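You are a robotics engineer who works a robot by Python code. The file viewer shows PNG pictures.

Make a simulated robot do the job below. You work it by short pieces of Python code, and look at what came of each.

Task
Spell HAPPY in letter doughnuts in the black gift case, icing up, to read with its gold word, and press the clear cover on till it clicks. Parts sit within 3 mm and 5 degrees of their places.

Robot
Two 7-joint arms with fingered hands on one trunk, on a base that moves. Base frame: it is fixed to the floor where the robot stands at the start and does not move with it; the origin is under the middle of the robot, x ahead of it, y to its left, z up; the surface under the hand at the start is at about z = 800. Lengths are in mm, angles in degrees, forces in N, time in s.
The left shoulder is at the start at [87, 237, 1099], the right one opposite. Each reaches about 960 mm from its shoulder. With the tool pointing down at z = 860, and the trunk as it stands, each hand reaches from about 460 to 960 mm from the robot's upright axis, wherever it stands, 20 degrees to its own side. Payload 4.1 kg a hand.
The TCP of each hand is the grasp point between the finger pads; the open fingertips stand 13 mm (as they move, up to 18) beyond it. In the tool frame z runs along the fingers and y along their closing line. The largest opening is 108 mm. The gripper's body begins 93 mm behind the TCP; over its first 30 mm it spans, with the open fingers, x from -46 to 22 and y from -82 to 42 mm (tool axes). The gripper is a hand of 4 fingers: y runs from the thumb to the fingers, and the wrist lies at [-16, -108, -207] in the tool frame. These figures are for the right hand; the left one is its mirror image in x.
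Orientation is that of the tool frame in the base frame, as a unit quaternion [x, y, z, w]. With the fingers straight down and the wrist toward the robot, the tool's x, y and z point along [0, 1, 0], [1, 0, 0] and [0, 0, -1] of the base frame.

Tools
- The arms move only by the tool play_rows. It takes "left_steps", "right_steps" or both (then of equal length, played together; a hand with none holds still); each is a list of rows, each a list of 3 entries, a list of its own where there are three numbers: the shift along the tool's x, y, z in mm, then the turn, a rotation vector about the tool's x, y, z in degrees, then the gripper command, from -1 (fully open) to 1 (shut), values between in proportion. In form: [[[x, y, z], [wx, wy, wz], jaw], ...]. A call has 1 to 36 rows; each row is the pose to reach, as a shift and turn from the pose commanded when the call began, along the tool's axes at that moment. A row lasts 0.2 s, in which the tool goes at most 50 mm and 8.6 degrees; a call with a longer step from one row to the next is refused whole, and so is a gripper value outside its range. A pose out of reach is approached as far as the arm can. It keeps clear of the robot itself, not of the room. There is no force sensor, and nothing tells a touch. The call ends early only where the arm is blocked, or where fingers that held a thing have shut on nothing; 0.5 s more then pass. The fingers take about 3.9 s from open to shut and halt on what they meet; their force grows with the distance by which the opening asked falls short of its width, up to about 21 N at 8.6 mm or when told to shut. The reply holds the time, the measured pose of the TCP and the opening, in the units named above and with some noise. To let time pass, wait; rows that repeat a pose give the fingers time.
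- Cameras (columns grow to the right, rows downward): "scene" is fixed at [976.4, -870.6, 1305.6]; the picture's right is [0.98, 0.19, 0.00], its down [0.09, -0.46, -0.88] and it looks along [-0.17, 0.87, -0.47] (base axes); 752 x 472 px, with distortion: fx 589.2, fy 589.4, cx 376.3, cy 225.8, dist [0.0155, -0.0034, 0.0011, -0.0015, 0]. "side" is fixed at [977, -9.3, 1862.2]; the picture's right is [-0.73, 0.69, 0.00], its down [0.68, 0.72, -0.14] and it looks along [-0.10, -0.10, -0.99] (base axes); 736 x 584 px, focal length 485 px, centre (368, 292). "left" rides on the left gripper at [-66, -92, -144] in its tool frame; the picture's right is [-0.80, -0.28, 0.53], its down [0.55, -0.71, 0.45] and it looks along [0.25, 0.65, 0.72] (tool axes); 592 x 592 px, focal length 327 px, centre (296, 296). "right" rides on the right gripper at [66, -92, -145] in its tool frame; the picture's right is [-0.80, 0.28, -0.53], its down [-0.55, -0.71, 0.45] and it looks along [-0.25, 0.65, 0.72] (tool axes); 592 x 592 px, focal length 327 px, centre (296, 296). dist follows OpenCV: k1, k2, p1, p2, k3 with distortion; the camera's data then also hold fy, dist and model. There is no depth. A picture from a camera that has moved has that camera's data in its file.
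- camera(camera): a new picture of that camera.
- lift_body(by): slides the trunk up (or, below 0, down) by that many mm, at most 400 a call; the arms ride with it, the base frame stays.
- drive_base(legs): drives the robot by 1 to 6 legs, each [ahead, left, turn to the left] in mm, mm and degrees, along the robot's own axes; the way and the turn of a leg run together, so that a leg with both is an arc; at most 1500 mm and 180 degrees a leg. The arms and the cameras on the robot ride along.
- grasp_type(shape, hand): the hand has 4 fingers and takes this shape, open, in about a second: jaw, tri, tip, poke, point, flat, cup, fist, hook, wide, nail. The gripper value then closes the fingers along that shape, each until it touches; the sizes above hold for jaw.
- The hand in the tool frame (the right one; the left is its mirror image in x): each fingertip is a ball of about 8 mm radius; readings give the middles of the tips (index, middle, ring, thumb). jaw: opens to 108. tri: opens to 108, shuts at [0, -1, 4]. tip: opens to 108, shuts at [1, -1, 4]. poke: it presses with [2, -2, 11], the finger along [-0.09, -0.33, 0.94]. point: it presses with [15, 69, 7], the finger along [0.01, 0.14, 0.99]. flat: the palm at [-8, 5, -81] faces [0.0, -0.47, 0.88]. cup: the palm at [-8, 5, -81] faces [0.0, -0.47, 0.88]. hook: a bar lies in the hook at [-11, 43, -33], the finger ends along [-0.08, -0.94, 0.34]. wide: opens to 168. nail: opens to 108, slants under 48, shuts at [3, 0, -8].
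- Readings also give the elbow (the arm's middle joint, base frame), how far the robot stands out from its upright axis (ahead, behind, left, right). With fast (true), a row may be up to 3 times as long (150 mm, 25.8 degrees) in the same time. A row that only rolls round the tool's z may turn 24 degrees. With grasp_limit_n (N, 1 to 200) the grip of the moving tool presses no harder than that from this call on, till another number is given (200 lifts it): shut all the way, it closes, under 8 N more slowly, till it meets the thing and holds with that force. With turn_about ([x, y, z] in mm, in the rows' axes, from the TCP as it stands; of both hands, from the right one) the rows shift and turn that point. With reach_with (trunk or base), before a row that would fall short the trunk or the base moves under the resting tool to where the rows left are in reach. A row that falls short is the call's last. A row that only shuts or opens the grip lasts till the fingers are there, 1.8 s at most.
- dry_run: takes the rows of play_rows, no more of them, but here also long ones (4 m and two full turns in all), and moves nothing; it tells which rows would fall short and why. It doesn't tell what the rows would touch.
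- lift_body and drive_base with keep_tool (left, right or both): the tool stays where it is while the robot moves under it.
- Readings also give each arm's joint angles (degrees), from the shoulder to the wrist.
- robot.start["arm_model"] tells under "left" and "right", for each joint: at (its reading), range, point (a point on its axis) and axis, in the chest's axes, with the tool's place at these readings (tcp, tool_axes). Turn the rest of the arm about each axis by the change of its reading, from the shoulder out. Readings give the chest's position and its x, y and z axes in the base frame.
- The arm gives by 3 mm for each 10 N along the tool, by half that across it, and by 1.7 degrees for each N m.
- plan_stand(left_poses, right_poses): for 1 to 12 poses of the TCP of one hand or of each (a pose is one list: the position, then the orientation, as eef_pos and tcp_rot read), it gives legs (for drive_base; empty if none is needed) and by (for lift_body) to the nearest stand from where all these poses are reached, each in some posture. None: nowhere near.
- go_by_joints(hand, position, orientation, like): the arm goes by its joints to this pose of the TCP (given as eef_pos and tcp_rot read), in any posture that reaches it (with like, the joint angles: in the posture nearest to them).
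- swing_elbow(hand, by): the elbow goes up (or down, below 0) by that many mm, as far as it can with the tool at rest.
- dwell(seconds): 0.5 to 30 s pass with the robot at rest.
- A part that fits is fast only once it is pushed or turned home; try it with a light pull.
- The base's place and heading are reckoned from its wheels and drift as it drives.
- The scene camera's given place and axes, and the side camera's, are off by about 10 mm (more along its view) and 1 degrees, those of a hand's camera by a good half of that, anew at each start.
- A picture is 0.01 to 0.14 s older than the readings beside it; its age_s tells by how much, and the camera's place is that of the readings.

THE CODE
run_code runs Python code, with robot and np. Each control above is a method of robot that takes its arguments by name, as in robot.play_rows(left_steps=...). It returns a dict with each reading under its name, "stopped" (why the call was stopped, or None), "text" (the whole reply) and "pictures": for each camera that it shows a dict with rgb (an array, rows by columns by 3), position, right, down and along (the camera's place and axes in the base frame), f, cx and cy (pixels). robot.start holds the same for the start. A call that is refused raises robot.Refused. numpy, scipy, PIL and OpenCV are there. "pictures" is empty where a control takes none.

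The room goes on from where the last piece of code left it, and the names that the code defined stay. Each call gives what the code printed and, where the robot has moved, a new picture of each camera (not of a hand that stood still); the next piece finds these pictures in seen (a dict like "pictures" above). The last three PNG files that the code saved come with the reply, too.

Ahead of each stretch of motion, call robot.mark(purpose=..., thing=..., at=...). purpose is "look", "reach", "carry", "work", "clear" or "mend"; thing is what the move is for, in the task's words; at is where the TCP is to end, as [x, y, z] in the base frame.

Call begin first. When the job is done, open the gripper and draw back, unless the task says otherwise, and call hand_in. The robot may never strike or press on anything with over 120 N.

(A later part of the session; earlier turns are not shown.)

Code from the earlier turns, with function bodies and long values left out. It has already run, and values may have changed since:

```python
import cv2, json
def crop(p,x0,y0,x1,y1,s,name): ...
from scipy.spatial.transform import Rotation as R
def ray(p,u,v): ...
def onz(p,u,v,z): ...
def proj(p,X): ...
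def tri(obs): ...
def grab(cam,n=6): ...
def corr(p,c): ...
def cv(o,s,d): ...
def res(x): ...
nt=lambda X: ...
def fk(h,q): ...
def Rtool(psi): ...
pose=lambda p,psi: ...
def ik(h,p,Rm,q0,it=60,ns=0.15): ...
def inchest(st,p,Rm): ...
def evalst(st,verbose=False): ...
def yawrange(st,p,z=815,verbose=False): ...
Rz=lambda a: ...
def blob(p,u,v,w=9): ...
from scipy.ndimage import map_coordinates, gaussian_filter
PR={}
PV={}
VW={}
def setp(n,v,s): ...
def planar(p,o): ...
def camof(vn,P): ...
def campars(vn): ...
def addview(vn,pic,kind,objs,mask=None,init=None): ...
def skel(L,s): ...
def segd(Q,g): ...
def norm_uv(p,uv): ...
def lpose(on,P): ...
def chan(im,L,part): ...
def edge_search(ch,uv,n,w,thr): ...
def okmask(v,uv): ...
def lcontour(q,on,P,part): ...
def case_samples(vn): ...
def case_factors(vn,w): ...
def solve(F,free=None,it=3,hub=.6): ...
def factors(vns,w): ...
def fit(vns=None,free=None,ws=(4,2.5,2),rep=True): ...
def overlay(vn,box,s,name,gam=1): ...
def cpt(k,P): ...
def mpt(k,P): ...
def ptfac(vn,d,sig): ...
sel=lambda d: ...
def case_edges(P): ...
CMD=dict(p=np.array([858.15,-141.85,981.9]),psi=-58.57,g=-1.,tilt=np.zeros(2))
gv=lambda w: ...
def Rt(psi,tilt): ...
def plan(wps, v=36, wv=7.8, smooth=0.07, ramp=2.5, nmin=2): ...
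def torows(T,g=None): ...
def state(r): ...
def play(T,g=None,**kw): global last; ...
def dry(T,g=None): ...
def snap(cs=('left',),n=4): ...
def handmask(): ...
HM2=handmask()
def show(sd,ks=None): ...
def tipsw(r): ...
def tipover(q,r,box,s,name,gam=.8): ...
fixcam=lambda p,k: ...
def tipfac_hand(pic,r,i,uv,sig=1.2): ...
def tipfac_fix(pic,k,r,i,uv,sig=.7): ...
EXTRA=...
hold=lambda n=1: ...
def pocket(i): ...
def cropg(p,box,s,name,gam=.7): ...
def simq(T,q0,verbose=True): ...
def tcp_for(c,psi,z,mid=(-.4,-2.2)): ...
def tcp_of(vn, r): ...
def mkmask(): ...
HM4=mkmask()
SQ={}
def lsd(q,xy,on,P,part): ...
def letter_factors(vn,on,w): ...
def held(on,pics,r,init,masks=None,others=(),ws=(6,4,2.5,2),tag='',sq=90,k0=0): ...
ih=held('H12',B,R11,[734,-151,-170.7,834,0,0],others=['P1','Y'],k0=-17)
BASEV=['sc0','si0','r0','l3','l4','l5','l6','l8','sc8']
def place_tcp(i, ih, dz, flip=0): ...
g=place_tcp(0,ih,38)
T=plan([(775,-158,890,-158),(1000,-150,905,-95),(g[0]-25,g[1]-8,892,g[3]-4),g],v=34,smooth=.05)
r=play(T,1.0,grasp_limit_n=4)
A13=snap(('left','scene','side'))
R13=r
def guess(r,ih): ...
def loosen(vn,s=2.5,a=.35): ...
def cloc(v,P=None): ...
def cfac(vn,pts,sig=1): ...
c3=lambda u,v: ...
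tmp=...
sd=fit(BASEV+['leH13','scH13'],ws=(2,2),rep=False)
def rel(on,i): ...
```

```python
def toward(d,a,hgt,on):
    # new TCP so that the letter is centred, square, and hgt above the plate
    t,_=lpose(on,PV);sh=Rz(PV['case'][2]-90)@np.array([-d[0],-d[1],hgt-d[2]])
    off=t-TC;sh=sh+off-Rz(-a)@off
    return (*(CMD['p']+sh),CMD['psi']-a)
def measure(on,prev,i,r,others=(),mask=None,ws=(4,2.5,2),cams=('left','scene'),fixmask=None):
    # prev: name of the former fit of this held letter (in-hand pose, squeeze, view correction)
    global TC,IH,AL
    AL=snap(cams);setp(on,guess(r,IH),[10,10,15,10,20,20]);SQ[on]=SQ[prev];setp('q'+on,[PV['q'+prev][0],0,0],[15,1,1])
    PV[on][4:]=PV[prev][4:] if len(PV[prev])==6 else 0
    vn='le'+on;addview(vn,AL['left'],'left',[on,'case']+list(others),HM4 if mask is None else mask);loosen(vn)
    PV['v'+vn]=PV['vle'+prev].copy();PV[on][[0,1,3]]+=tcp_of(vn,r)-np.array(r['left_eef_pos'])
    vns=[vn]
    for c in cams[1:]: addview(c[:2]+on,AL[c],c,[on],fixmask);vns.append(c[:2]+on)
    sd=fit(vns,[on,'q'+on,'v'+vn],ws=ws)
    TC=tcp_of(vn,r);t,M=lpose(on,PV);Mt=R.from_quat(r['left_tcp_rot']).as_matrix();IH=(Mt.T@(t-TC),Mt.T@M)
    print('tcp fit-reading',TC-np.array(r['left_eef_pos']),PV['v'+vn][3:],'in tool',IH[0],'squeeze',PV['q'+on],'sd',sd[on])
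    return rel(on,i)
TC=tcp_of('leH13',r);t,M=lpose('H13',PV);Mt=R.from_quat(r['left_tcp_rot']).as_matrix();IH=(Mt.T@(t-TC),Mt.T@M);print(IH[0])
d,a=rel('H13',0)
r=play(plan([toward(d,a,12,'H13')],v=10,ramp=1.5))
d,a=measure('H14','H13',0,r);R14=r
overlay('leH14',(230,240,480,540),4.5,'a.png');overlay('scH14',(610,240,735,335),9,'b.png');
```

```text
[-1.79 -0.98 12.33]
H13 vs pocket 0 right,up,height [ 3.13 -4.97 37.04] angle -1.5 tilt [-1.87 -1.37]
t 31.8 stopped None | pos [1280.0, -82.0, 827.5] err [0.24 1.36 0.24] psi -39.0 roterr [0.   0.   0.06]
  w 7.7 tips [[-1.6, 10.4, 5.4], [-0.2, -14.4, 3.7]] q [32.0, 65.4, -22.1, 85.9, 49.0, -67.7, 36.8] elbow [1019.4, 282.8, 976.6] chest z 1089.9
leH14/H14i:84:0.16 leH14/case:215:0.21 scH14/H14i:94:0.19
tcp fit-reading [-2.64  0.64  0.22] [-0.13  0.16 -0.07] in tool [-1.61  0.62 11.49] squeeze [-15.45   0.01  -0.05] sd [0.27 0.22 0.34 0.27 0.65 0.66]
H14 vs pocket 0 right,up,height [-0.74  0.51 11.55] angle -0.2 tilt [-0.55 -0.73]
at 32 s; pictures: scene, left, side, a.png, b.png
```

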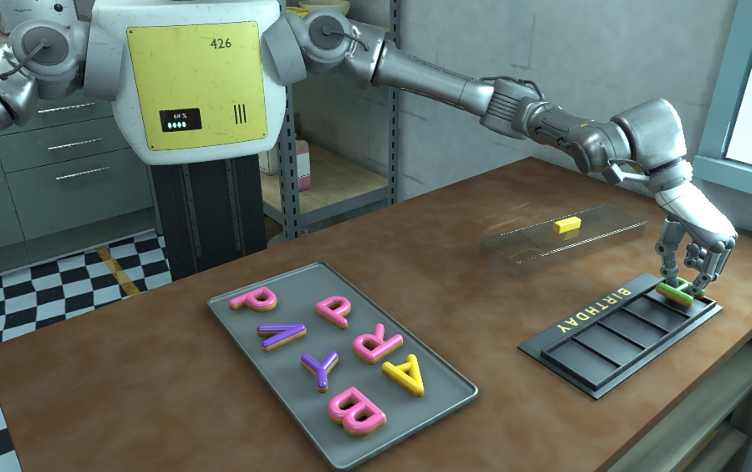

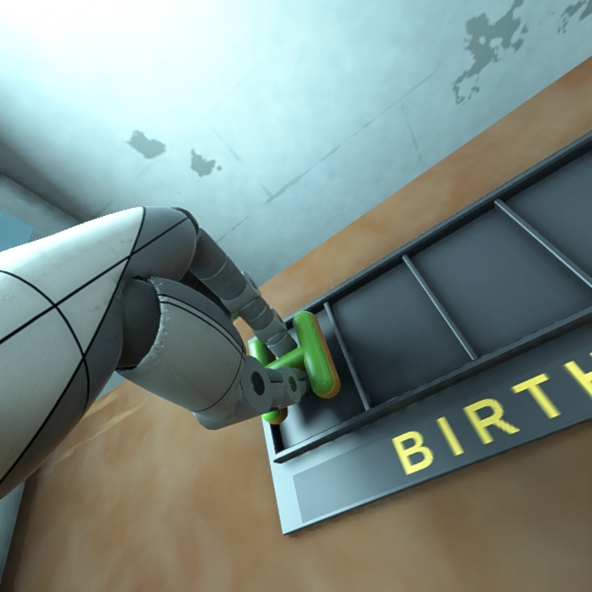

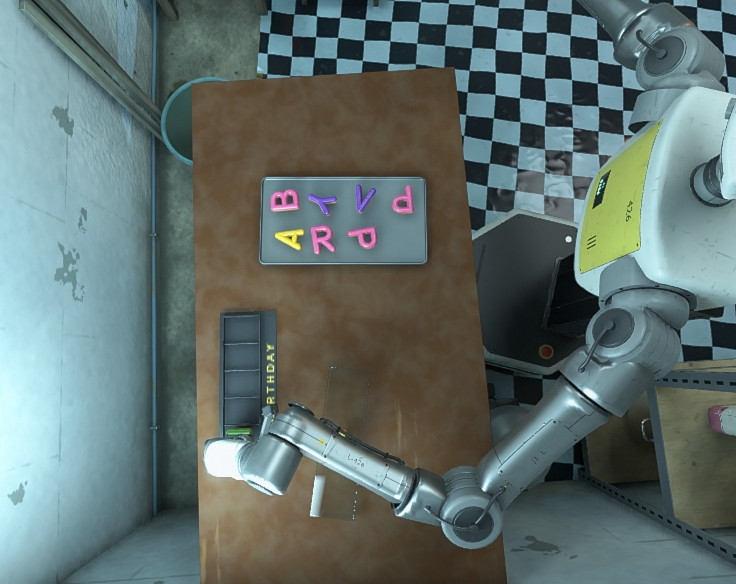

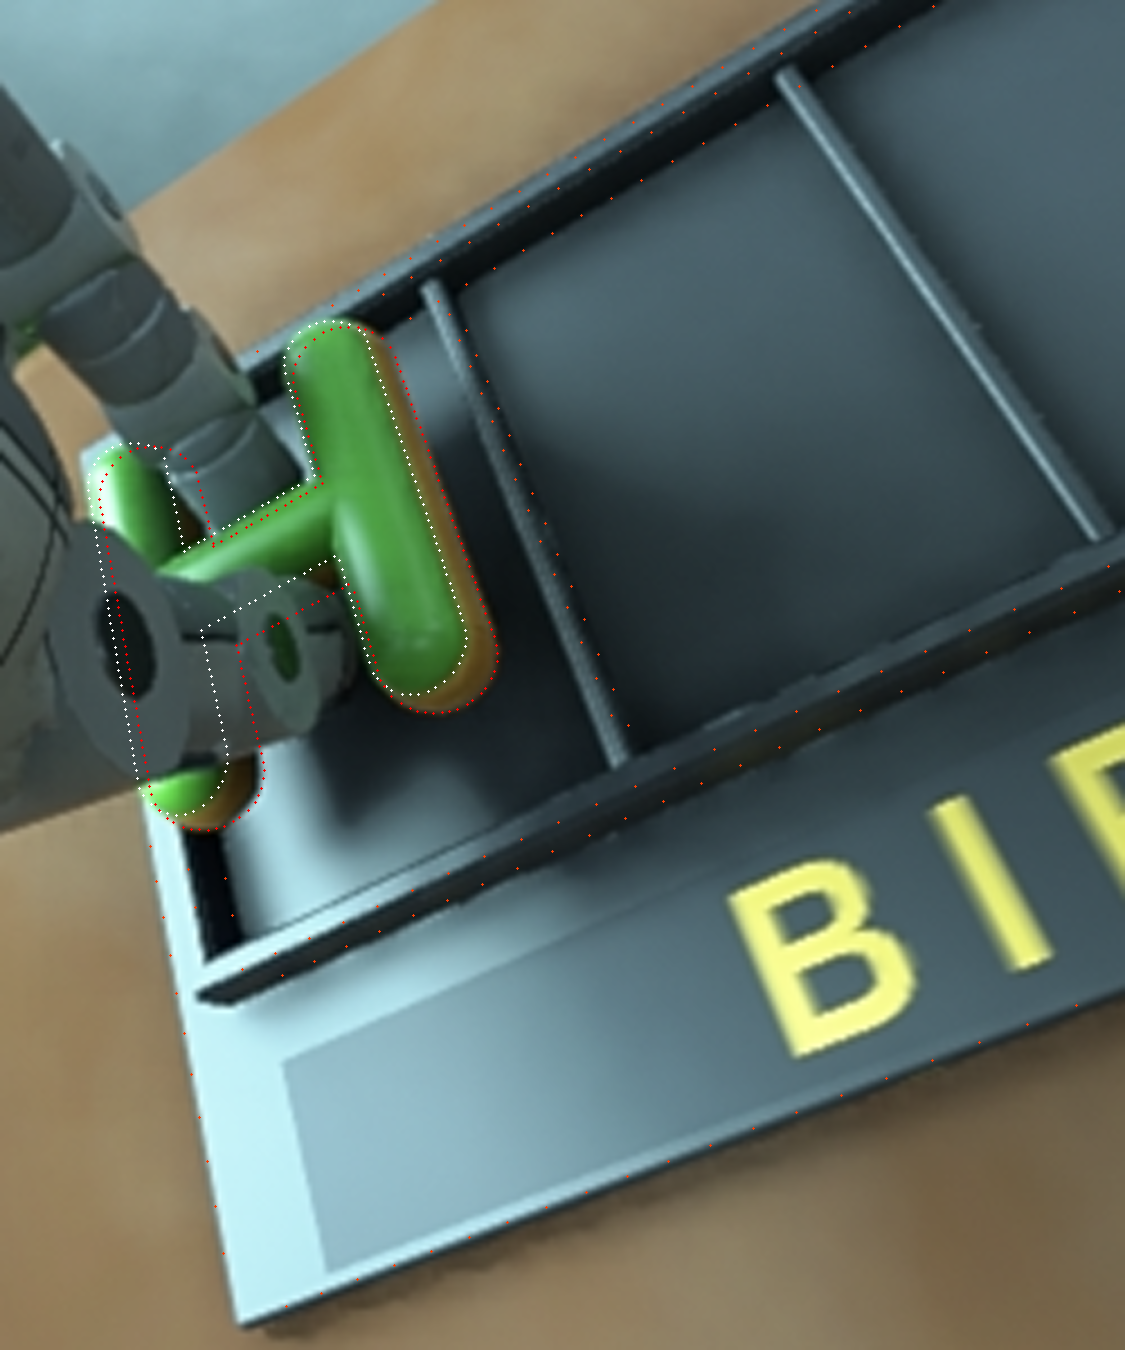

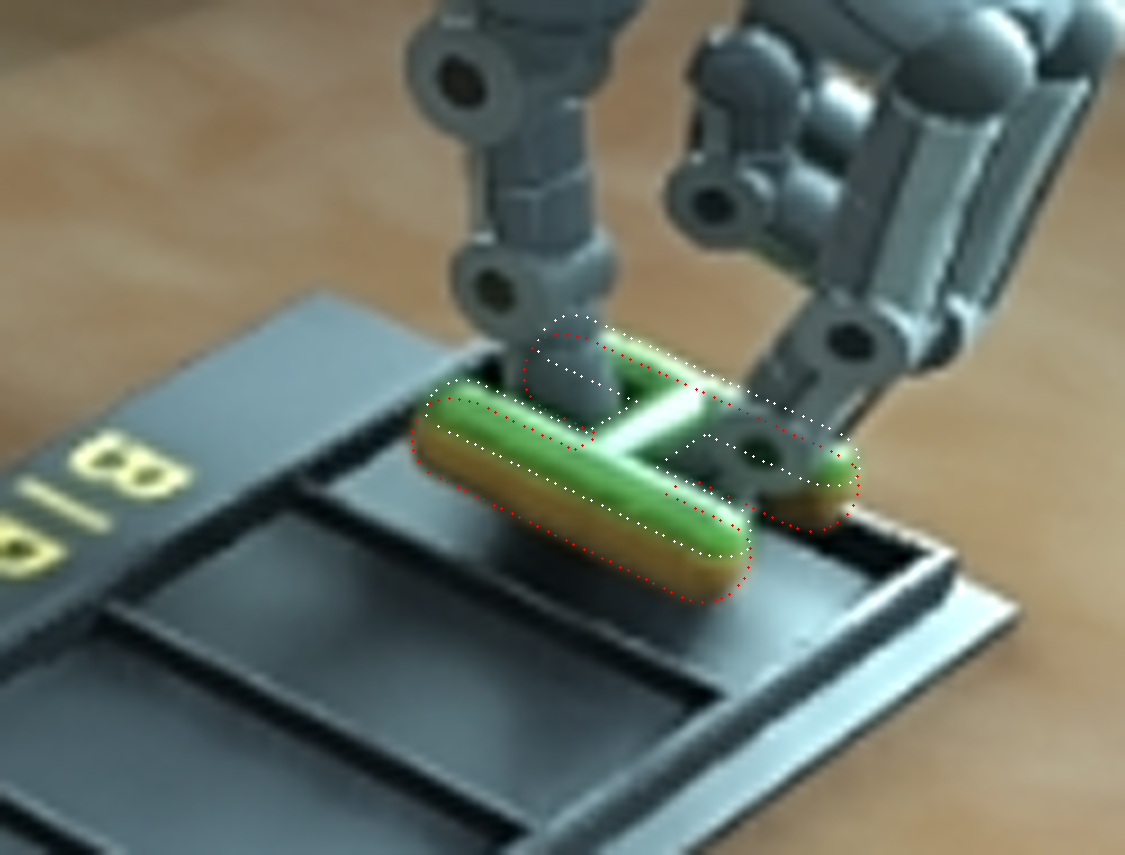

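```python
setp('cdim',np.r_[PV['cdim'],2.0],[3,3,1,2,2,.5,3,3,3,2,.5,1]);PR['cdim'][0][[2,4,5,10]]=[3,5,2,0]
def case_edges(P):
    Lx,Ly,wt,rh,dh,dt,Px,Pf,Pn,pitch,fo,pt=P['cdim'];E=[]
    # kind: -1 top edge of a seen face, 1 its foot, 2 outline of an unseen face's top (colour), 3 foot on the table (colour), 4 ridge
    def face(a,b,z0,z1,n,outer=False,foot=1):
        E.append((*a,z1,*b,z1,*n,0,-1));E.append((*a,z0,*b,z0,*n,0,foot))
        if outer: E.append((*a,z1,*b,z1,*n,0,2))
    for s in(-1,1):
        face((s*Lx,-Ly),(s*Lx,Ly),0,rh,(s,0),True);face((-Lx,s*Ly),(Lx,s*Ly),0,rh,(0,s),True)
        face((s*(Lx-wt),-Ly+wt),(s*(Lx-wt),Ly-wt),fo,rh,(-s,0));face((-Lx+wt,s*(Ly-wt)),(Lx-wt,s*(Ly-wt)),fo,rh,(0,-s))
        face((s*Px,-Pn),(s*Px,Pf),-pt,0,(s,0),True,3)
        for i in(-1.5,-.5,.5,1.5): face((i*pitch+s*dt/2,-Ly+wt),(i*pitch+s*dt/2,Ly-wt),fo,dh,(s,0))
    for i in(-1.5,-.5,.5,1.5): E.append((i*pitch,-Ly+wt,dh,i*pitch,Ly-wt,dh,1,0,0,4))
    face((-Px,Pf),(Px,Pf),-pt,0,(0,1),True,3);face((-Px,-Pn),(Px,-Pn),-pt,0,(0,-1),True,3)
    E=np.array(E);c=P['case'];M=Rz(c[2]-90);t=c[[0,1,3]]
    return E[:,:3]@M.T+t,E[:,3:6]@M.T+t,E[:,6:9]@M.T,E[:,9]
def case_samples(vn):
    v=VW[vn];q=camof(vn,PV);a,b,nn,sg=case_edges(PV);I=[];T=[]
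    for i in range(len(a)):
        L=np.linalg.norm(b[i]-a[i]);ts=np.linspace(7/L,1-7/L,int(L/(5 if L>200 else 3)));I+=[i]*len(ts);T+=list(ts)
    I=np.array(I);T=np.array(T);X=a[I]+(b-a)[I]*T[:,None];k=sg[I]
    V=q['position']-X;dist=np.linalg.norm(V,axis=1);cs=(V*nn[I]).sum(1)/dist
    ok=(-V@q['along']>40)&np.where(k==4,np.abs(cs)<.3,np.where(k==2,cs<0,cs>0))
    I,T,X,k=I[ok],T[ok],X[ok],k[ok]
    uv=proj(q,X);d=proj(q,X+(b-a)[I]*.001)-uv;d/=np.linalg.norm(d,axis=1)[:,None];n=np.c_[-d[:,1],d[:,0]]
    dk=np.where((k>1)[:,None],nn[I],k[:,None]*np.array([0,0,1.]))
    s=((proj(q,X+dk)-uv)*n).sum(1);n*=np.sign(s)[:,None]
    ok=okmask(v,uv)&((np.abs(s)>.33)|(k>1))
    for on in v['objs']+v.get('occ',[]):
        if on!='case' and (on.endswith('c') or len(PV[on])==6):
            xy=norm_uv(q,uv);ok&=(lsd(q,xy,on,PV,'d')>2.5)&(lsd(q,xy,on,PV,'i')>2.5)
    return q,I[ok],T[ok],uv[ok],n[ok],k[ok]
def ridge_search(ch,uv,n,w,thr):
    ts=np.arange(-w,w+.01,.2);pts=uv[:,None,:]+ts[None,:,None]*n[:,None,:]
    pr=map_coordinates(ch,[pts[...,1]-.5,pts[...,0]-.5],order=3,mode='nearest');k=pr.argmax(1)
    return uv+ts[k][:,None]*n,(pr.max(1)>thr)&(k>0)&(k<len(ts)-1)
def case_factors(vn,w):
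    q,I,T,uv,n,k=case_samples(vn)
    if len(I)<5: return []
    im=q['rgb'].astype(float);lum=im[...,1:].mean(-1)
    e,ok=edge_search(gaussian_filter(lum,.5),uv,n,w,4)
    e2,ok2=edge_search(gaussian_filter(im[...,2]-im[...,0],.5),uv,n,w,9)
    sg=1.3 if VW[vn]['kind']=='left' else .6
    e3,ok3=ridge_search(gaussian_filter(lum,sg)-gaussian_filter(lum,2.2*sg),uv,n,w,3)
    m=(k==2)|(k==3);e[m]=e2[m];ok[m]=ok2[m];m=k==4;e[m]=e3[m];ok[m]=ok3[m]
    I,T,e,n=I[ok],T[ok],e[ok],n[ok]
    if len(I)<5: return []
    def f(P):
        a,b,_,_=case_edges(P);return ((proj(camof(vn,P),a[I]+(b-a)[I]*T[:,None])-e)*n).sum(1)
    f.I=I
    return [(f,campars(vn)+['case','cdim'],(vn,'case',''))]
c45=lambda u,v:(230+u/4.5,240+v/4.5)
def cfac2(vn,pts,sig):
    uv=np.array([p[1] for p in pts],float)
    def f(P):
        Lx,Ly,wt,rh,dh,dt,Px,Pf,Pn,pitch,fo,pt=P['cdim']
        D=dict(ro=(-Lx,-Ly,rh),rb=(-Lx,-Ly,0),ri=(-Lx+wt,-Ly+wt,rh),pl=(-Px,-Pn,0),d0=(-1.5*pitch,Ly-wt,dh),d1=(-.5*pitch,Ly-wt,dh))
        return ((proj(camof(vn,P),cloc([D[p[0]] for p in pts],P))-uv)/sig).ravel()
    return (f,campars(vn)+['case','cdim'],(vn,'pts',''))
EXTRA+=[cfac2('leH14',[('ro',c45(196,995)),('rb',c45(228,1006)),('ri',c45(207,962)),('pl',c45(239,1324)),('d0',c45(428,282)),('d1',c45(784,69))],.4),
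        cfac2('leH13',[('ro',c45(277,989)),('rb',c45(305,997)),('ri',c45(289,959)),('pl',c45(326,1280)),('d0',c45(467,338)),('d1',c45(783,149))],.4)]
BASEV+=['leH13','scH13','leH14','scH14']
PV['cdim'][[2,3,4,10]]=[3.2,8,5,0]
sd=fit(BASEV,ws=(3,2.5,2,2));show(sd,['he','scene','H13','H14','vleH13','vleH14','case','cdim','ztray'])
for on,rr in(('H13',R13),('H14',R14)):
    d,a=rel(on,0);TC=tcp_of('le'+on,rr);t,M=lpose(on,PV);Mt=R.from_quat(rr['left_tcp_rot']).as_matrix();print(Mt.T@(t-TC),TC-rr['left_eef_pos'])
for vn in('leH14','sc0','si0'):
    f=case_factors(vn,2.5)[0][0];rr=f(PV);kk=case_edges(PV)[3]
    print(vn,[(int(i),int(kk[i]),int((f.I==i).sum()),round(float(np.median(rr[f.I==i])),2)) for i in np.unique(f.I)])
overlay('leH14',(230,240,480,540),4.5,'a.png');
```

```text
Traceback (most recent call last):
  File "code13", line 151, in solve
    r0=f(PV);cols=[];J=[]
  File "code14", line 11, in <lambda>
    return (lambda P:((proj(camof(vn,P),[mpt(k,P) for k in ks])-uv)/sig).ravel(),campars(vn)+['case','cdim','ztray']+list({k[0] for k in ks if not isinstance(k,str)}),(vn,'pts',''))
                                         ~~~^^^^^
  File "code14", line 7, in mpt
    if isinstance(k,str): return cpt(k,P)
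                                 ~~~^^^^^
  File "code14", line 3, in cpt
    Lx,Ly,wt,rh,dh,dt,Px,Pf,Pn,pt,fo=P['cdim'];sx=1 if k[2]=='R' else -1
    ^^^^^^^^^^^^^^^^^^^^^^^^^^^^^^^^
ValueError: too many values to unpack (expected 11)
at 32 s; pictures: none, as the robot has not moved
```

```python
def cpt(k,P):
    Lx,Ly,wt,rh,dh,dt,Px,Pf,Pn=P['cdim'][:9];sx=1 if k[2]=='R' else -1
    v=[sx*Lx,Ly if k[1]=='F' else -Ly,rh] if k[0]=='r' else [sx*Px,Pf if k[1]=='F' else -Pn,0]
    return P['case'][[0,1,3]]+Rz(P['case'][2]-90)@v
sd=fit(BASEV,ws=(3,2.5,2,2));show(sd,['he','scene','H13','H14','vleH13','vleH14','case','cdim','ztray'])
for on,rr in(('H13',R13),('H14',R14)):
    d,a=rel(on,0);TC=tcp_of('le'+on,rr);t,M=lpose(on,PV);Mt=R.from_quat(rr['left_tcp_rot']).as_matrix();print(Mt.T@(t-TC),TC-rr['left_eef_pos'])
for vn in('leH14','sc0','si0'):
    f=case_factors(vn,2.5)[0][0];rr=f(PV);kk=case_edges(PV)[3]
    print(vn,[(int(i),int(kk[i]),int((f.I==i).sum()),round(float(np.median(rr[f.I==i])),2)) for i in np.unique(f.I)])
overlay('leH14',(230,240,480,540),4.5,'a.png');
```

```text
sc0/Hi:163:0.07 sc0/Ai:121:0.28 sc0/P1i:124:0.10 sc0/P2i:130:0.12 sc0/Yi:110:0.15 sc0/case:820:0.13 si0/Hi:108:0.09 si0/Ai:85:0.18 si0/P1i:105:0.10 si0/P2i:105:0.11 si0/Yi:78:0.15 si0/case:298:0.17 r0/Hi:175:0.29 r0/Ai:93:0.68 r0/P1i:144:0.23 r0/P2i:207:0.23 r0/Yi:93:0.12 r0/case:874:0.17 l3/Hi:313:0.12 l3/Ai:126:0.24 l3/P1i:202:0.19 l3/P2i:27:0.13 l3/Yi:149:0.18 l3/case:299:0.25 l4/Hi:214:0.14 l4/P1i:207:0.13 l4/Yi:176:0.16 l5/Hi:173:0.13 l5/P1i:220:0.15 l5/P2i:15:0.16 l5/Yi:189:0.19 l6/Hi:111:0.13 l6/P1i:214:0.14 l8/H2i:186:0.14 l8/P1i:219:0.13 l8/Yi:187:0.20 sc8/H2i:163:0.10 leH13/H13i:86:0.16 leH13/case:427:0.38 scH13/H13i:90:0.45 leH14/H14i:84:0.18 leH14/case:375:0.23 scH14/H14i:91:0.24
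scene [ 1.88 -0.12 -1.22  0.51 -0.16 -0.16] [4.92 2.58 5.02 0.06 0.28 0.15]
he [ 5.17 -0.95 -7.26  0.18  0.04  0.01] [0.68 0.56 0.72 0.13 0.12 0.15]
ztray [805.53] [0.77]
case [1200.93 -166.97  -42.14  805.38] [1.32 1.37 0.2  0.82]
cdim [145.12  40.73   3.91   9.62   5.73   2.09 153.23  48.44  73.06  56.47   0.44   2.22] [0.46 0.15 0.11 0.13 0.17 0.18 0.48 0.18 0.24 0.18 0.15 0.2 ]
H13 [1270.27  -82.12  -43.64  842.13   -2.12   -1.25] [1.52 1.59 0.44 0.86 0.72 0.75]
vleH13 [ 0.   -0.18 -2.85 -0.1   0.02  0.02] [1.24 1.35 1.05 0.16 0.17 0.09]
H14 [1277.35  -82.8   -42.23  816.4    -0.75   -0.75] [1.53 1.62 0.4  0.87 0.65 0.68]
vleH14 [ 1.13  0.56 -2.32 -0.08  0.01 -0.04] [1.21 1.34 1.09 0.15 0.16 0.09]
H13 vs pocket 0 right,up,height [ 3.5  -5.51 36.75] angle -1.5 tilt [-2.12 -1.25]
[-1.45 -1.02 12.2 ] [-1.95  0.77  2.02]
H14 vs pocket 0 right,up,height [-0.74  0.19 11.02] angle -0.1 tilt [-0.75 -0.75]
[-1.19  0.9  11.8 ] [-2.61  0.69  0.7 ]
leH14 [(2, 2, 3, -2.0), (3, -1, 33, 0.39), (4, 1, 33, 1.24), (6, -1, 3, 0.6), (7, 1, 3, 0.13), (12, 2, 19, 0.04), (17, -1, 23, 0.11), (26, 2, 38, 0.13), (29, -1, 36, 0.8), (30, 1, 34, 0.24), (34, -1, 24, -0.07), (35, 1, 14, 1.11), (42, 4, 24, 0.2), (43, 4, 24, 0.7), (48, 2, 41, -0.03), (50, 3, 29, 0.01)]
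sc0 [(2, 2, 27, 0.17), (5, 2, 9, -1.96), (6, -1, 24, -0.39), (7, 1, 24, 0.02), (8, -1, 56, -0.46), (9, 1, 53, -0.14), (12, 2, 16, -0.52), (21, -1, 27, -0.04), (22, 1, 27, 0.01), (24, -1, 58, 0.3), (25, 1, 58, -0.13), (31, -1, 40, 0.0), (32, 3, 40, -0.05), (34, -1, 24, -0.0), (35, 1, 24, -0.03), (36, -1, 24, 0.03), (37, 1, 24, -0.03), (38, -1, 24, 0.09), (39, 1, 24, -0.07), (40, -1, 24, 0.06), (41, 1, 24, -0.03), (46, -1, 61, -0.08), (47, 3, 61, 0.04), (51, 2, 61, 0.13)]
si0 [(12, 2, 40, 0.03), (26, 2, 29, -1.91), (33, 2, 40, -0.21), (42, 4, 24, 0.1), (43, 4, 24, 0.2), (44, 4, 24, 0.2), (45, 4, 24, 0.2), (48, 2, 61, -0.04), (50, 3, 61, -0.0)]
at 32 s; pictures: a.png
```

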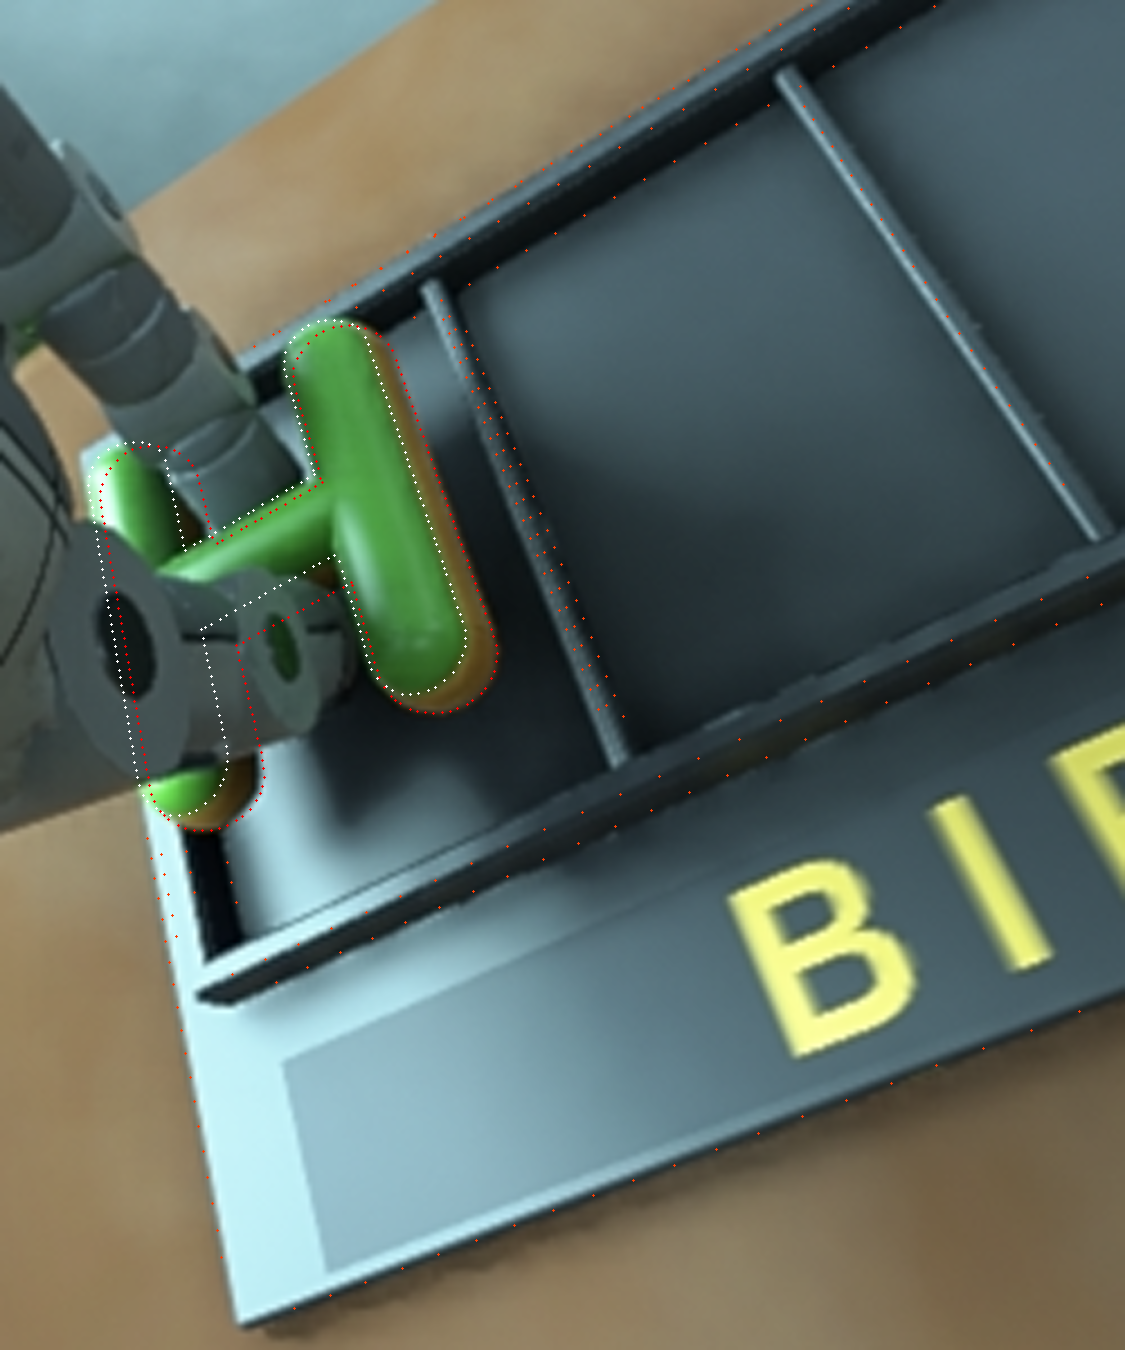

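```python
d,a=rel('H14',0);TC=tcp_of('leH14',R14)
r=play(plan([toward(d,a,1.2,'H14')],v=5,ramp=1.2))
robot.mark(purpose='clear',thing='letter doughnut H',at=[round(CMD['p'][0]),round(CMD['p'][1]),850])
r=play(hold(),gv(26))
A15=snap(('left','scene'));R15=r
crop(A15['left'],200,260,400,460,4,'a.png');crop(A15['scene'],610,240,735,335,8,'b.png')
```

```text
H14 vs pocket 0 right,up,height [-0.74  0.19 11.02] angle -0.1 tilt [-0.75 -0.75]
t 32.8 stopped None | pos [1278.5, -82.5, 818.6] err [-0.62  1.29  1.16] psi -39.0 roterr [0.1  0.05 0.15]
  w 7.7 tips [[-1.6, 10.4, 5.4], [-0.2, -14.4, 3.7]] q [31.6, 64.8, -22.4, 85.4, 48.3, -67.0, 37.0] elbow [1022.2, 284.1, 970.9] chest z 1089.9
t 34.5 stopped None | pos [1278.2, -82.5, 818.5] err [-0.92  1.29  1.06] psi -39.0 roterr [0.   0.   0.15]
  w 24.0 tips [[-0.3, 21.6, 5.6], [-0.1, -22.1, 2.4]] q [31.6, 64.8, -22.3, 85.5, 48.3, -67.0, 37.0] elbow [1022.2, 284.1, 970.9] chest z 1089.9
at 35 s; pictures: scene, left, side, a.png, b.png
```

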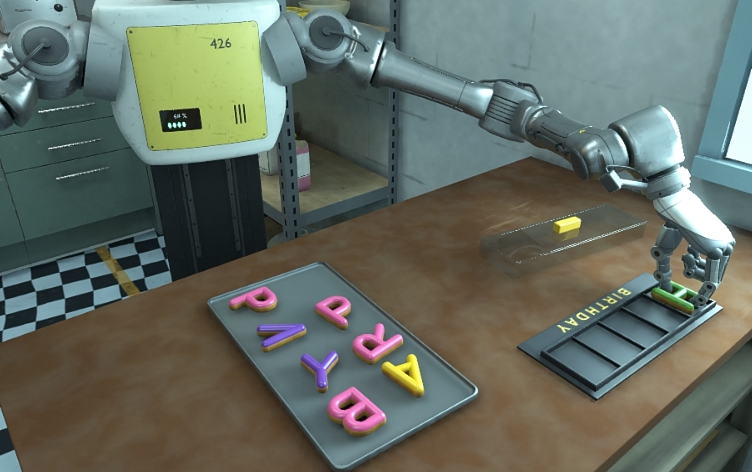

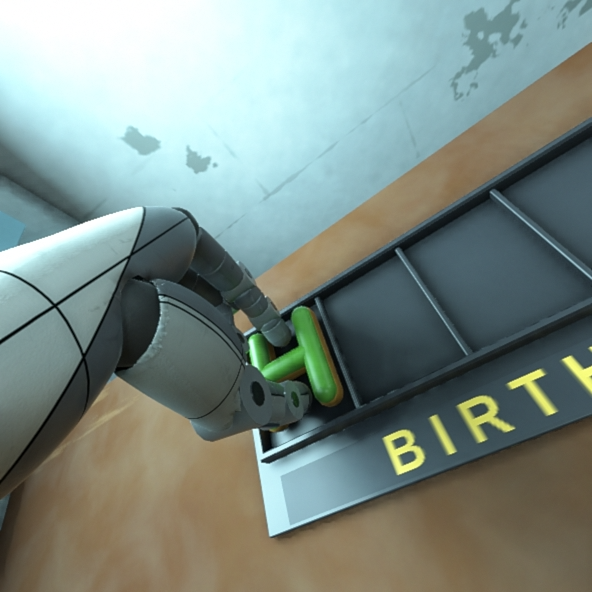

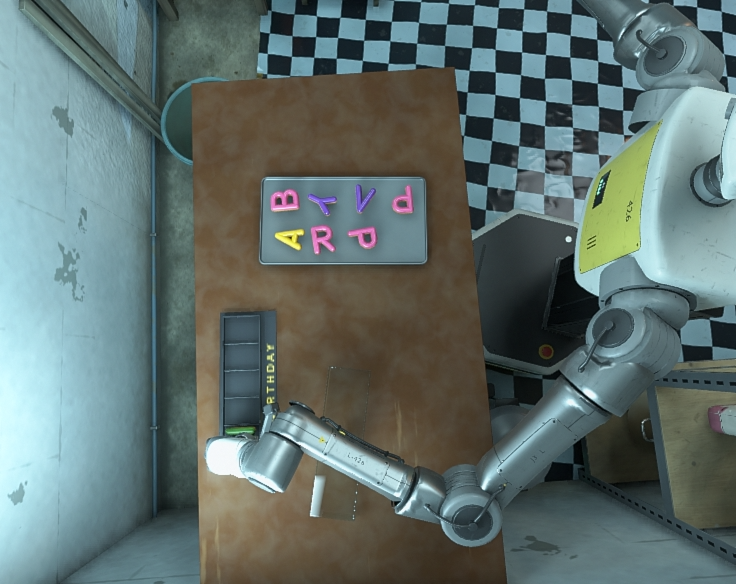

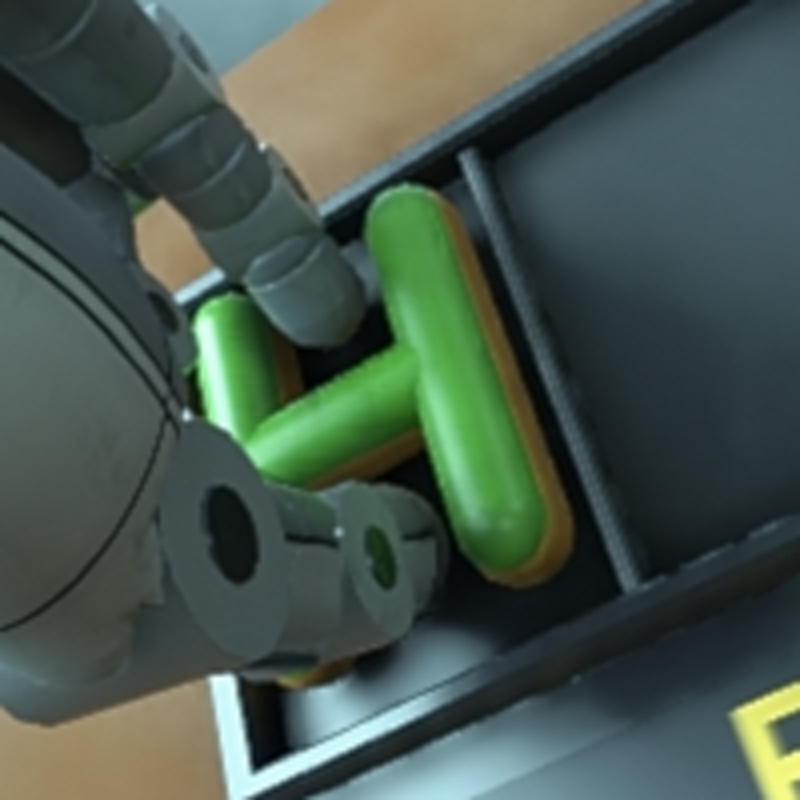

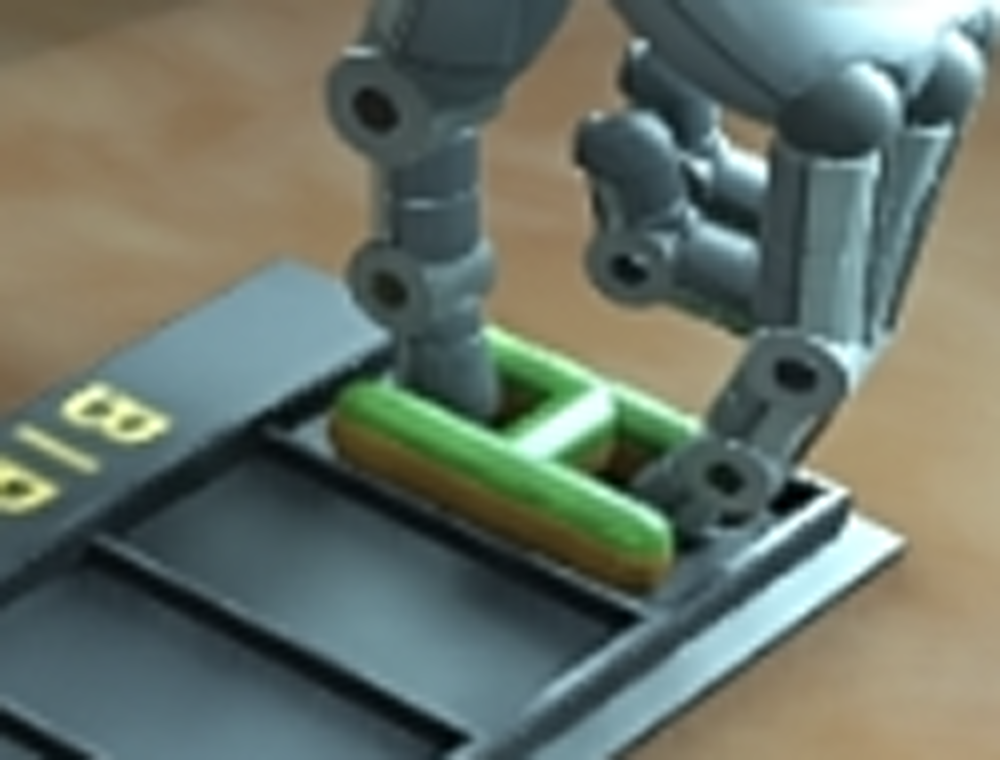

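```python
def placed(on,i,pics,r,prevv,mask,sq=90,ws=(4,2.5,2),others=(),init=None):
    setp(on,[*pocket(i)[:2],PV['case'][2]] if init is None else init,[10,10,15]);SQ[on]=sq;setp('q'+on,[0,0,0],[5,1,1]);vns=[]
    for c in pics:
        vn=c[:2]+on;vns.append(vn)
        addview(vn,pics[c],c,[on]+(['case']+list(others) if c=='left' else []),mask if c=='left' else None)
        if c=='left': loosen(vn);PV['v'+vn]=PV[prevv].copy()
    sd=fit(vns,[on,'q'+on,'vle'+on],ws=ws);print('size change %',PV['q'+on],'sd',sd[on]);return rel(on,i)
placed('Hc',0,A15,R15,'vleH14',HM2)
CMD['p']=np.array([1278.35,-82.5,818.3])
def dry1(*wps):
    T=np.array([np.r_[w,np.zeros(6-len(w))] for w in wps]);print(wps[-1][3:],robot.dry_run(left_steps=torows(T))['text'].split('left fingertips')[0])
ca=PV['case'][2]
def inletter(c,ang,x,y): return np.array(c[:2])+(Rz(ang-90)@[x,y,0])[:2]
for i in(1,2,3,4):
    dry1((1200,-150,880,-80),tcp_for(inletter(pocket(i),ca,0,9),ca-90,860),tcp_for(inletter(pocket(i),ca,0,9),ca-90,820))
for ty in(0,-8,8):
    g=tcp_for(inletter(pocket(1),ca,0,9),ca-90,823)
    print(ty,simq(plan([(1200,-150,880,-80),(*g,0,ty)]),last['left_joint angles'])[-1])
```

```text
leHc/Hci:101:0.17 leHc/case:371:0.32 scHc/Hci:121:0.33
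size change % [-0.64  0.84  0.02] sd [0.16 0.16 0.23]
Hc vs pocket 0 right,up,height [-0.1   0.67  0.44] angle 0.2 tilt []
(np.float64(-132.1436056995175),) left hand would fall short: row 2, 3 (row 2: the arm is stretched; short by 4.0 mm and 4.0 degrees; no clear posture reaches the last pose from here; it does with the base 100.0 mm ahead and 0.0 to the left; it does with the tool turned by [2.0, -30.0, 0.0] degrees about the base axes; with reach_with the robot looks for a place from which the rows are in reach)

(np.float64(-132.1436056995175),) every row is in reach

(np.float64(-132.1436056995175),) every row is in reach

(np.float64(-132.1436056995175),) every row is in reach

0 [  60.51   53.31  -26.     37.19   93.4   -95.71  -82.12 1019.39  126.95 1039.58   24.92]
-8 [  69.33   48.59  -29.32   20.     90.26 -102.56  -85.75 1003.51   77.37 1071.71   46.78]
8 [  56.56   55.69  -25.45   43.49   95.12  -87.84  -84.27 1024.63  151.49 1028.45    0.  ]
at 35 s; pictures: scene, side
```

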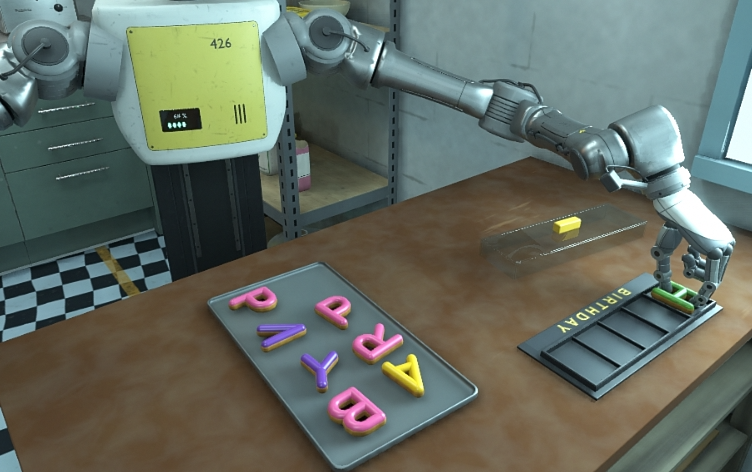

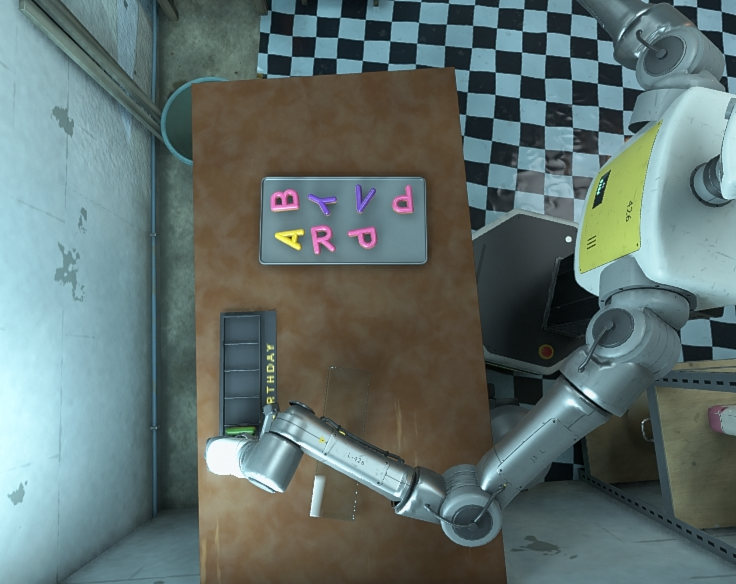

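```python
def pinch_pose(c,z,psi,tilt=(0,0),mid=(-.6,-1.7,4.5)):
    p=np.r_[c[:2],z]-Rt(psi,tilt)@np.array(mid);return (*p,psi,*tilt)
def up(g,dz): return (g[0],g[1],g[2]+dz,*g[3:])
gp=pinch_pose(inletter(pocket(1),ca,0,9),818,ca-90,(0,10))
dry1((1200,-150,880,-80),up(gp,50),gp)
A_=PV['A'];g=pinch_pose(inletter(A_,A_[2],0,9),PV['ztray'][0]+9,A_[2]-90,(0,10));print(g)
p0=CMD['p']
T0=plan([(p0[0],p0[1],846)],v=14,ramp=1.5)
r=play(T0)
robot.mark(purpose='reach',thing='letter doughnut A',at=[round(v) for v in g[:3]])
T=plan([(p0[0]-25,p0[1]-15,885,-46,0,0),(g[0]+25,g[1]+15,888,g[3]+4,0,10),up(g,32)],v=38,smooth=.05);print(len(T));dry(T)
r=play(T,gv(36))
def look(vn,r,objs,mask,prev=None,ws=(5,3,2),free=()):
    global AL,TC
    AL=snap(('left','scene'));addview(vn,AL['left'],'left',objs,mask);loosen(vn,2,.2)
    if prev: PV['v'+vn]=PV['v'+prev].copy()
    sd=fit([vn],['v'+vn,*free],ws=ws);TC=tcp_of(vn,r);print('tcp fit',TC,'fit-reading',TC-np.array(r['left_eef_pos']),'sd',sd['v'+vn])
HM5=cv2.dilate(HM2.astype(np.uint8),np.ones((13,9)))>0
look('l16',r,['A','Y','P1'],HM5);R16=r
overlay('l16',(150,150,592,592),2.6,'a.png');tipover(fixcam(AL['scene'],'scene'),r,(350,300,460,410),8,'b.png');
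```

```text
(np.float64(-132.1436056995175), 0, 10) every row is in reach

(np.float64(916.5785736879898), np.float64(-336.7767537764288), np.float64(819.0638596291385), np.float64(-144.7837980205186), 0, 10)
t 35.6 stopped None | pos [1279.4, -83.3, 846.2] err [ 1.05 -0.8   0.2 ] psi -38.6 roterr [-0.05  0.1  -0.26]
  w 24.4 tips [[-0.3, 21.6, 5.6], [-0.1, -22.1, 2.4]] q [33.1, 66.2, -21.5, 86.7, 49.7, -69.7, 37.3] elbow [1025.9, 280.2, 983.6] chest z 1089.9
17
every row is in reach
left fingertips at the last pose, as now bent (base frame): [[901.0, -350.0, 848.0], [923.0, -336.0, 905.0], [933.0, -347.0, 917.0], [937.0, -327.0, 851.0]]
t 40.2 stopped None | pos [918.8, -337.5, 853.6] err [ 2.22 -0.72  2.54] psi -144.5 roterr [-0.19  0.06 -0.33]
  w 30.8 tips [[-0.1, 25.6, 4.6], [2.1, -27.5, 2.8]] q [56.9, 41.5, -36.2, 88.9, 84.5, -76.1, -43.1] elbow [982.2, 78.3, 975.3] chest z 1090.1
l16/Ai:115:0.48 l16/Yi:163:0.23 l16/P1i:204:0.24
tcp fit [ 919.25 -337.04  854.39] fit-reading [0.45 0.46 0.79] sd [0.34 0.42 0.27 0.1  0.1  0.05]
at 40 s; pictures: scene, left, side, a.png, b.png
```

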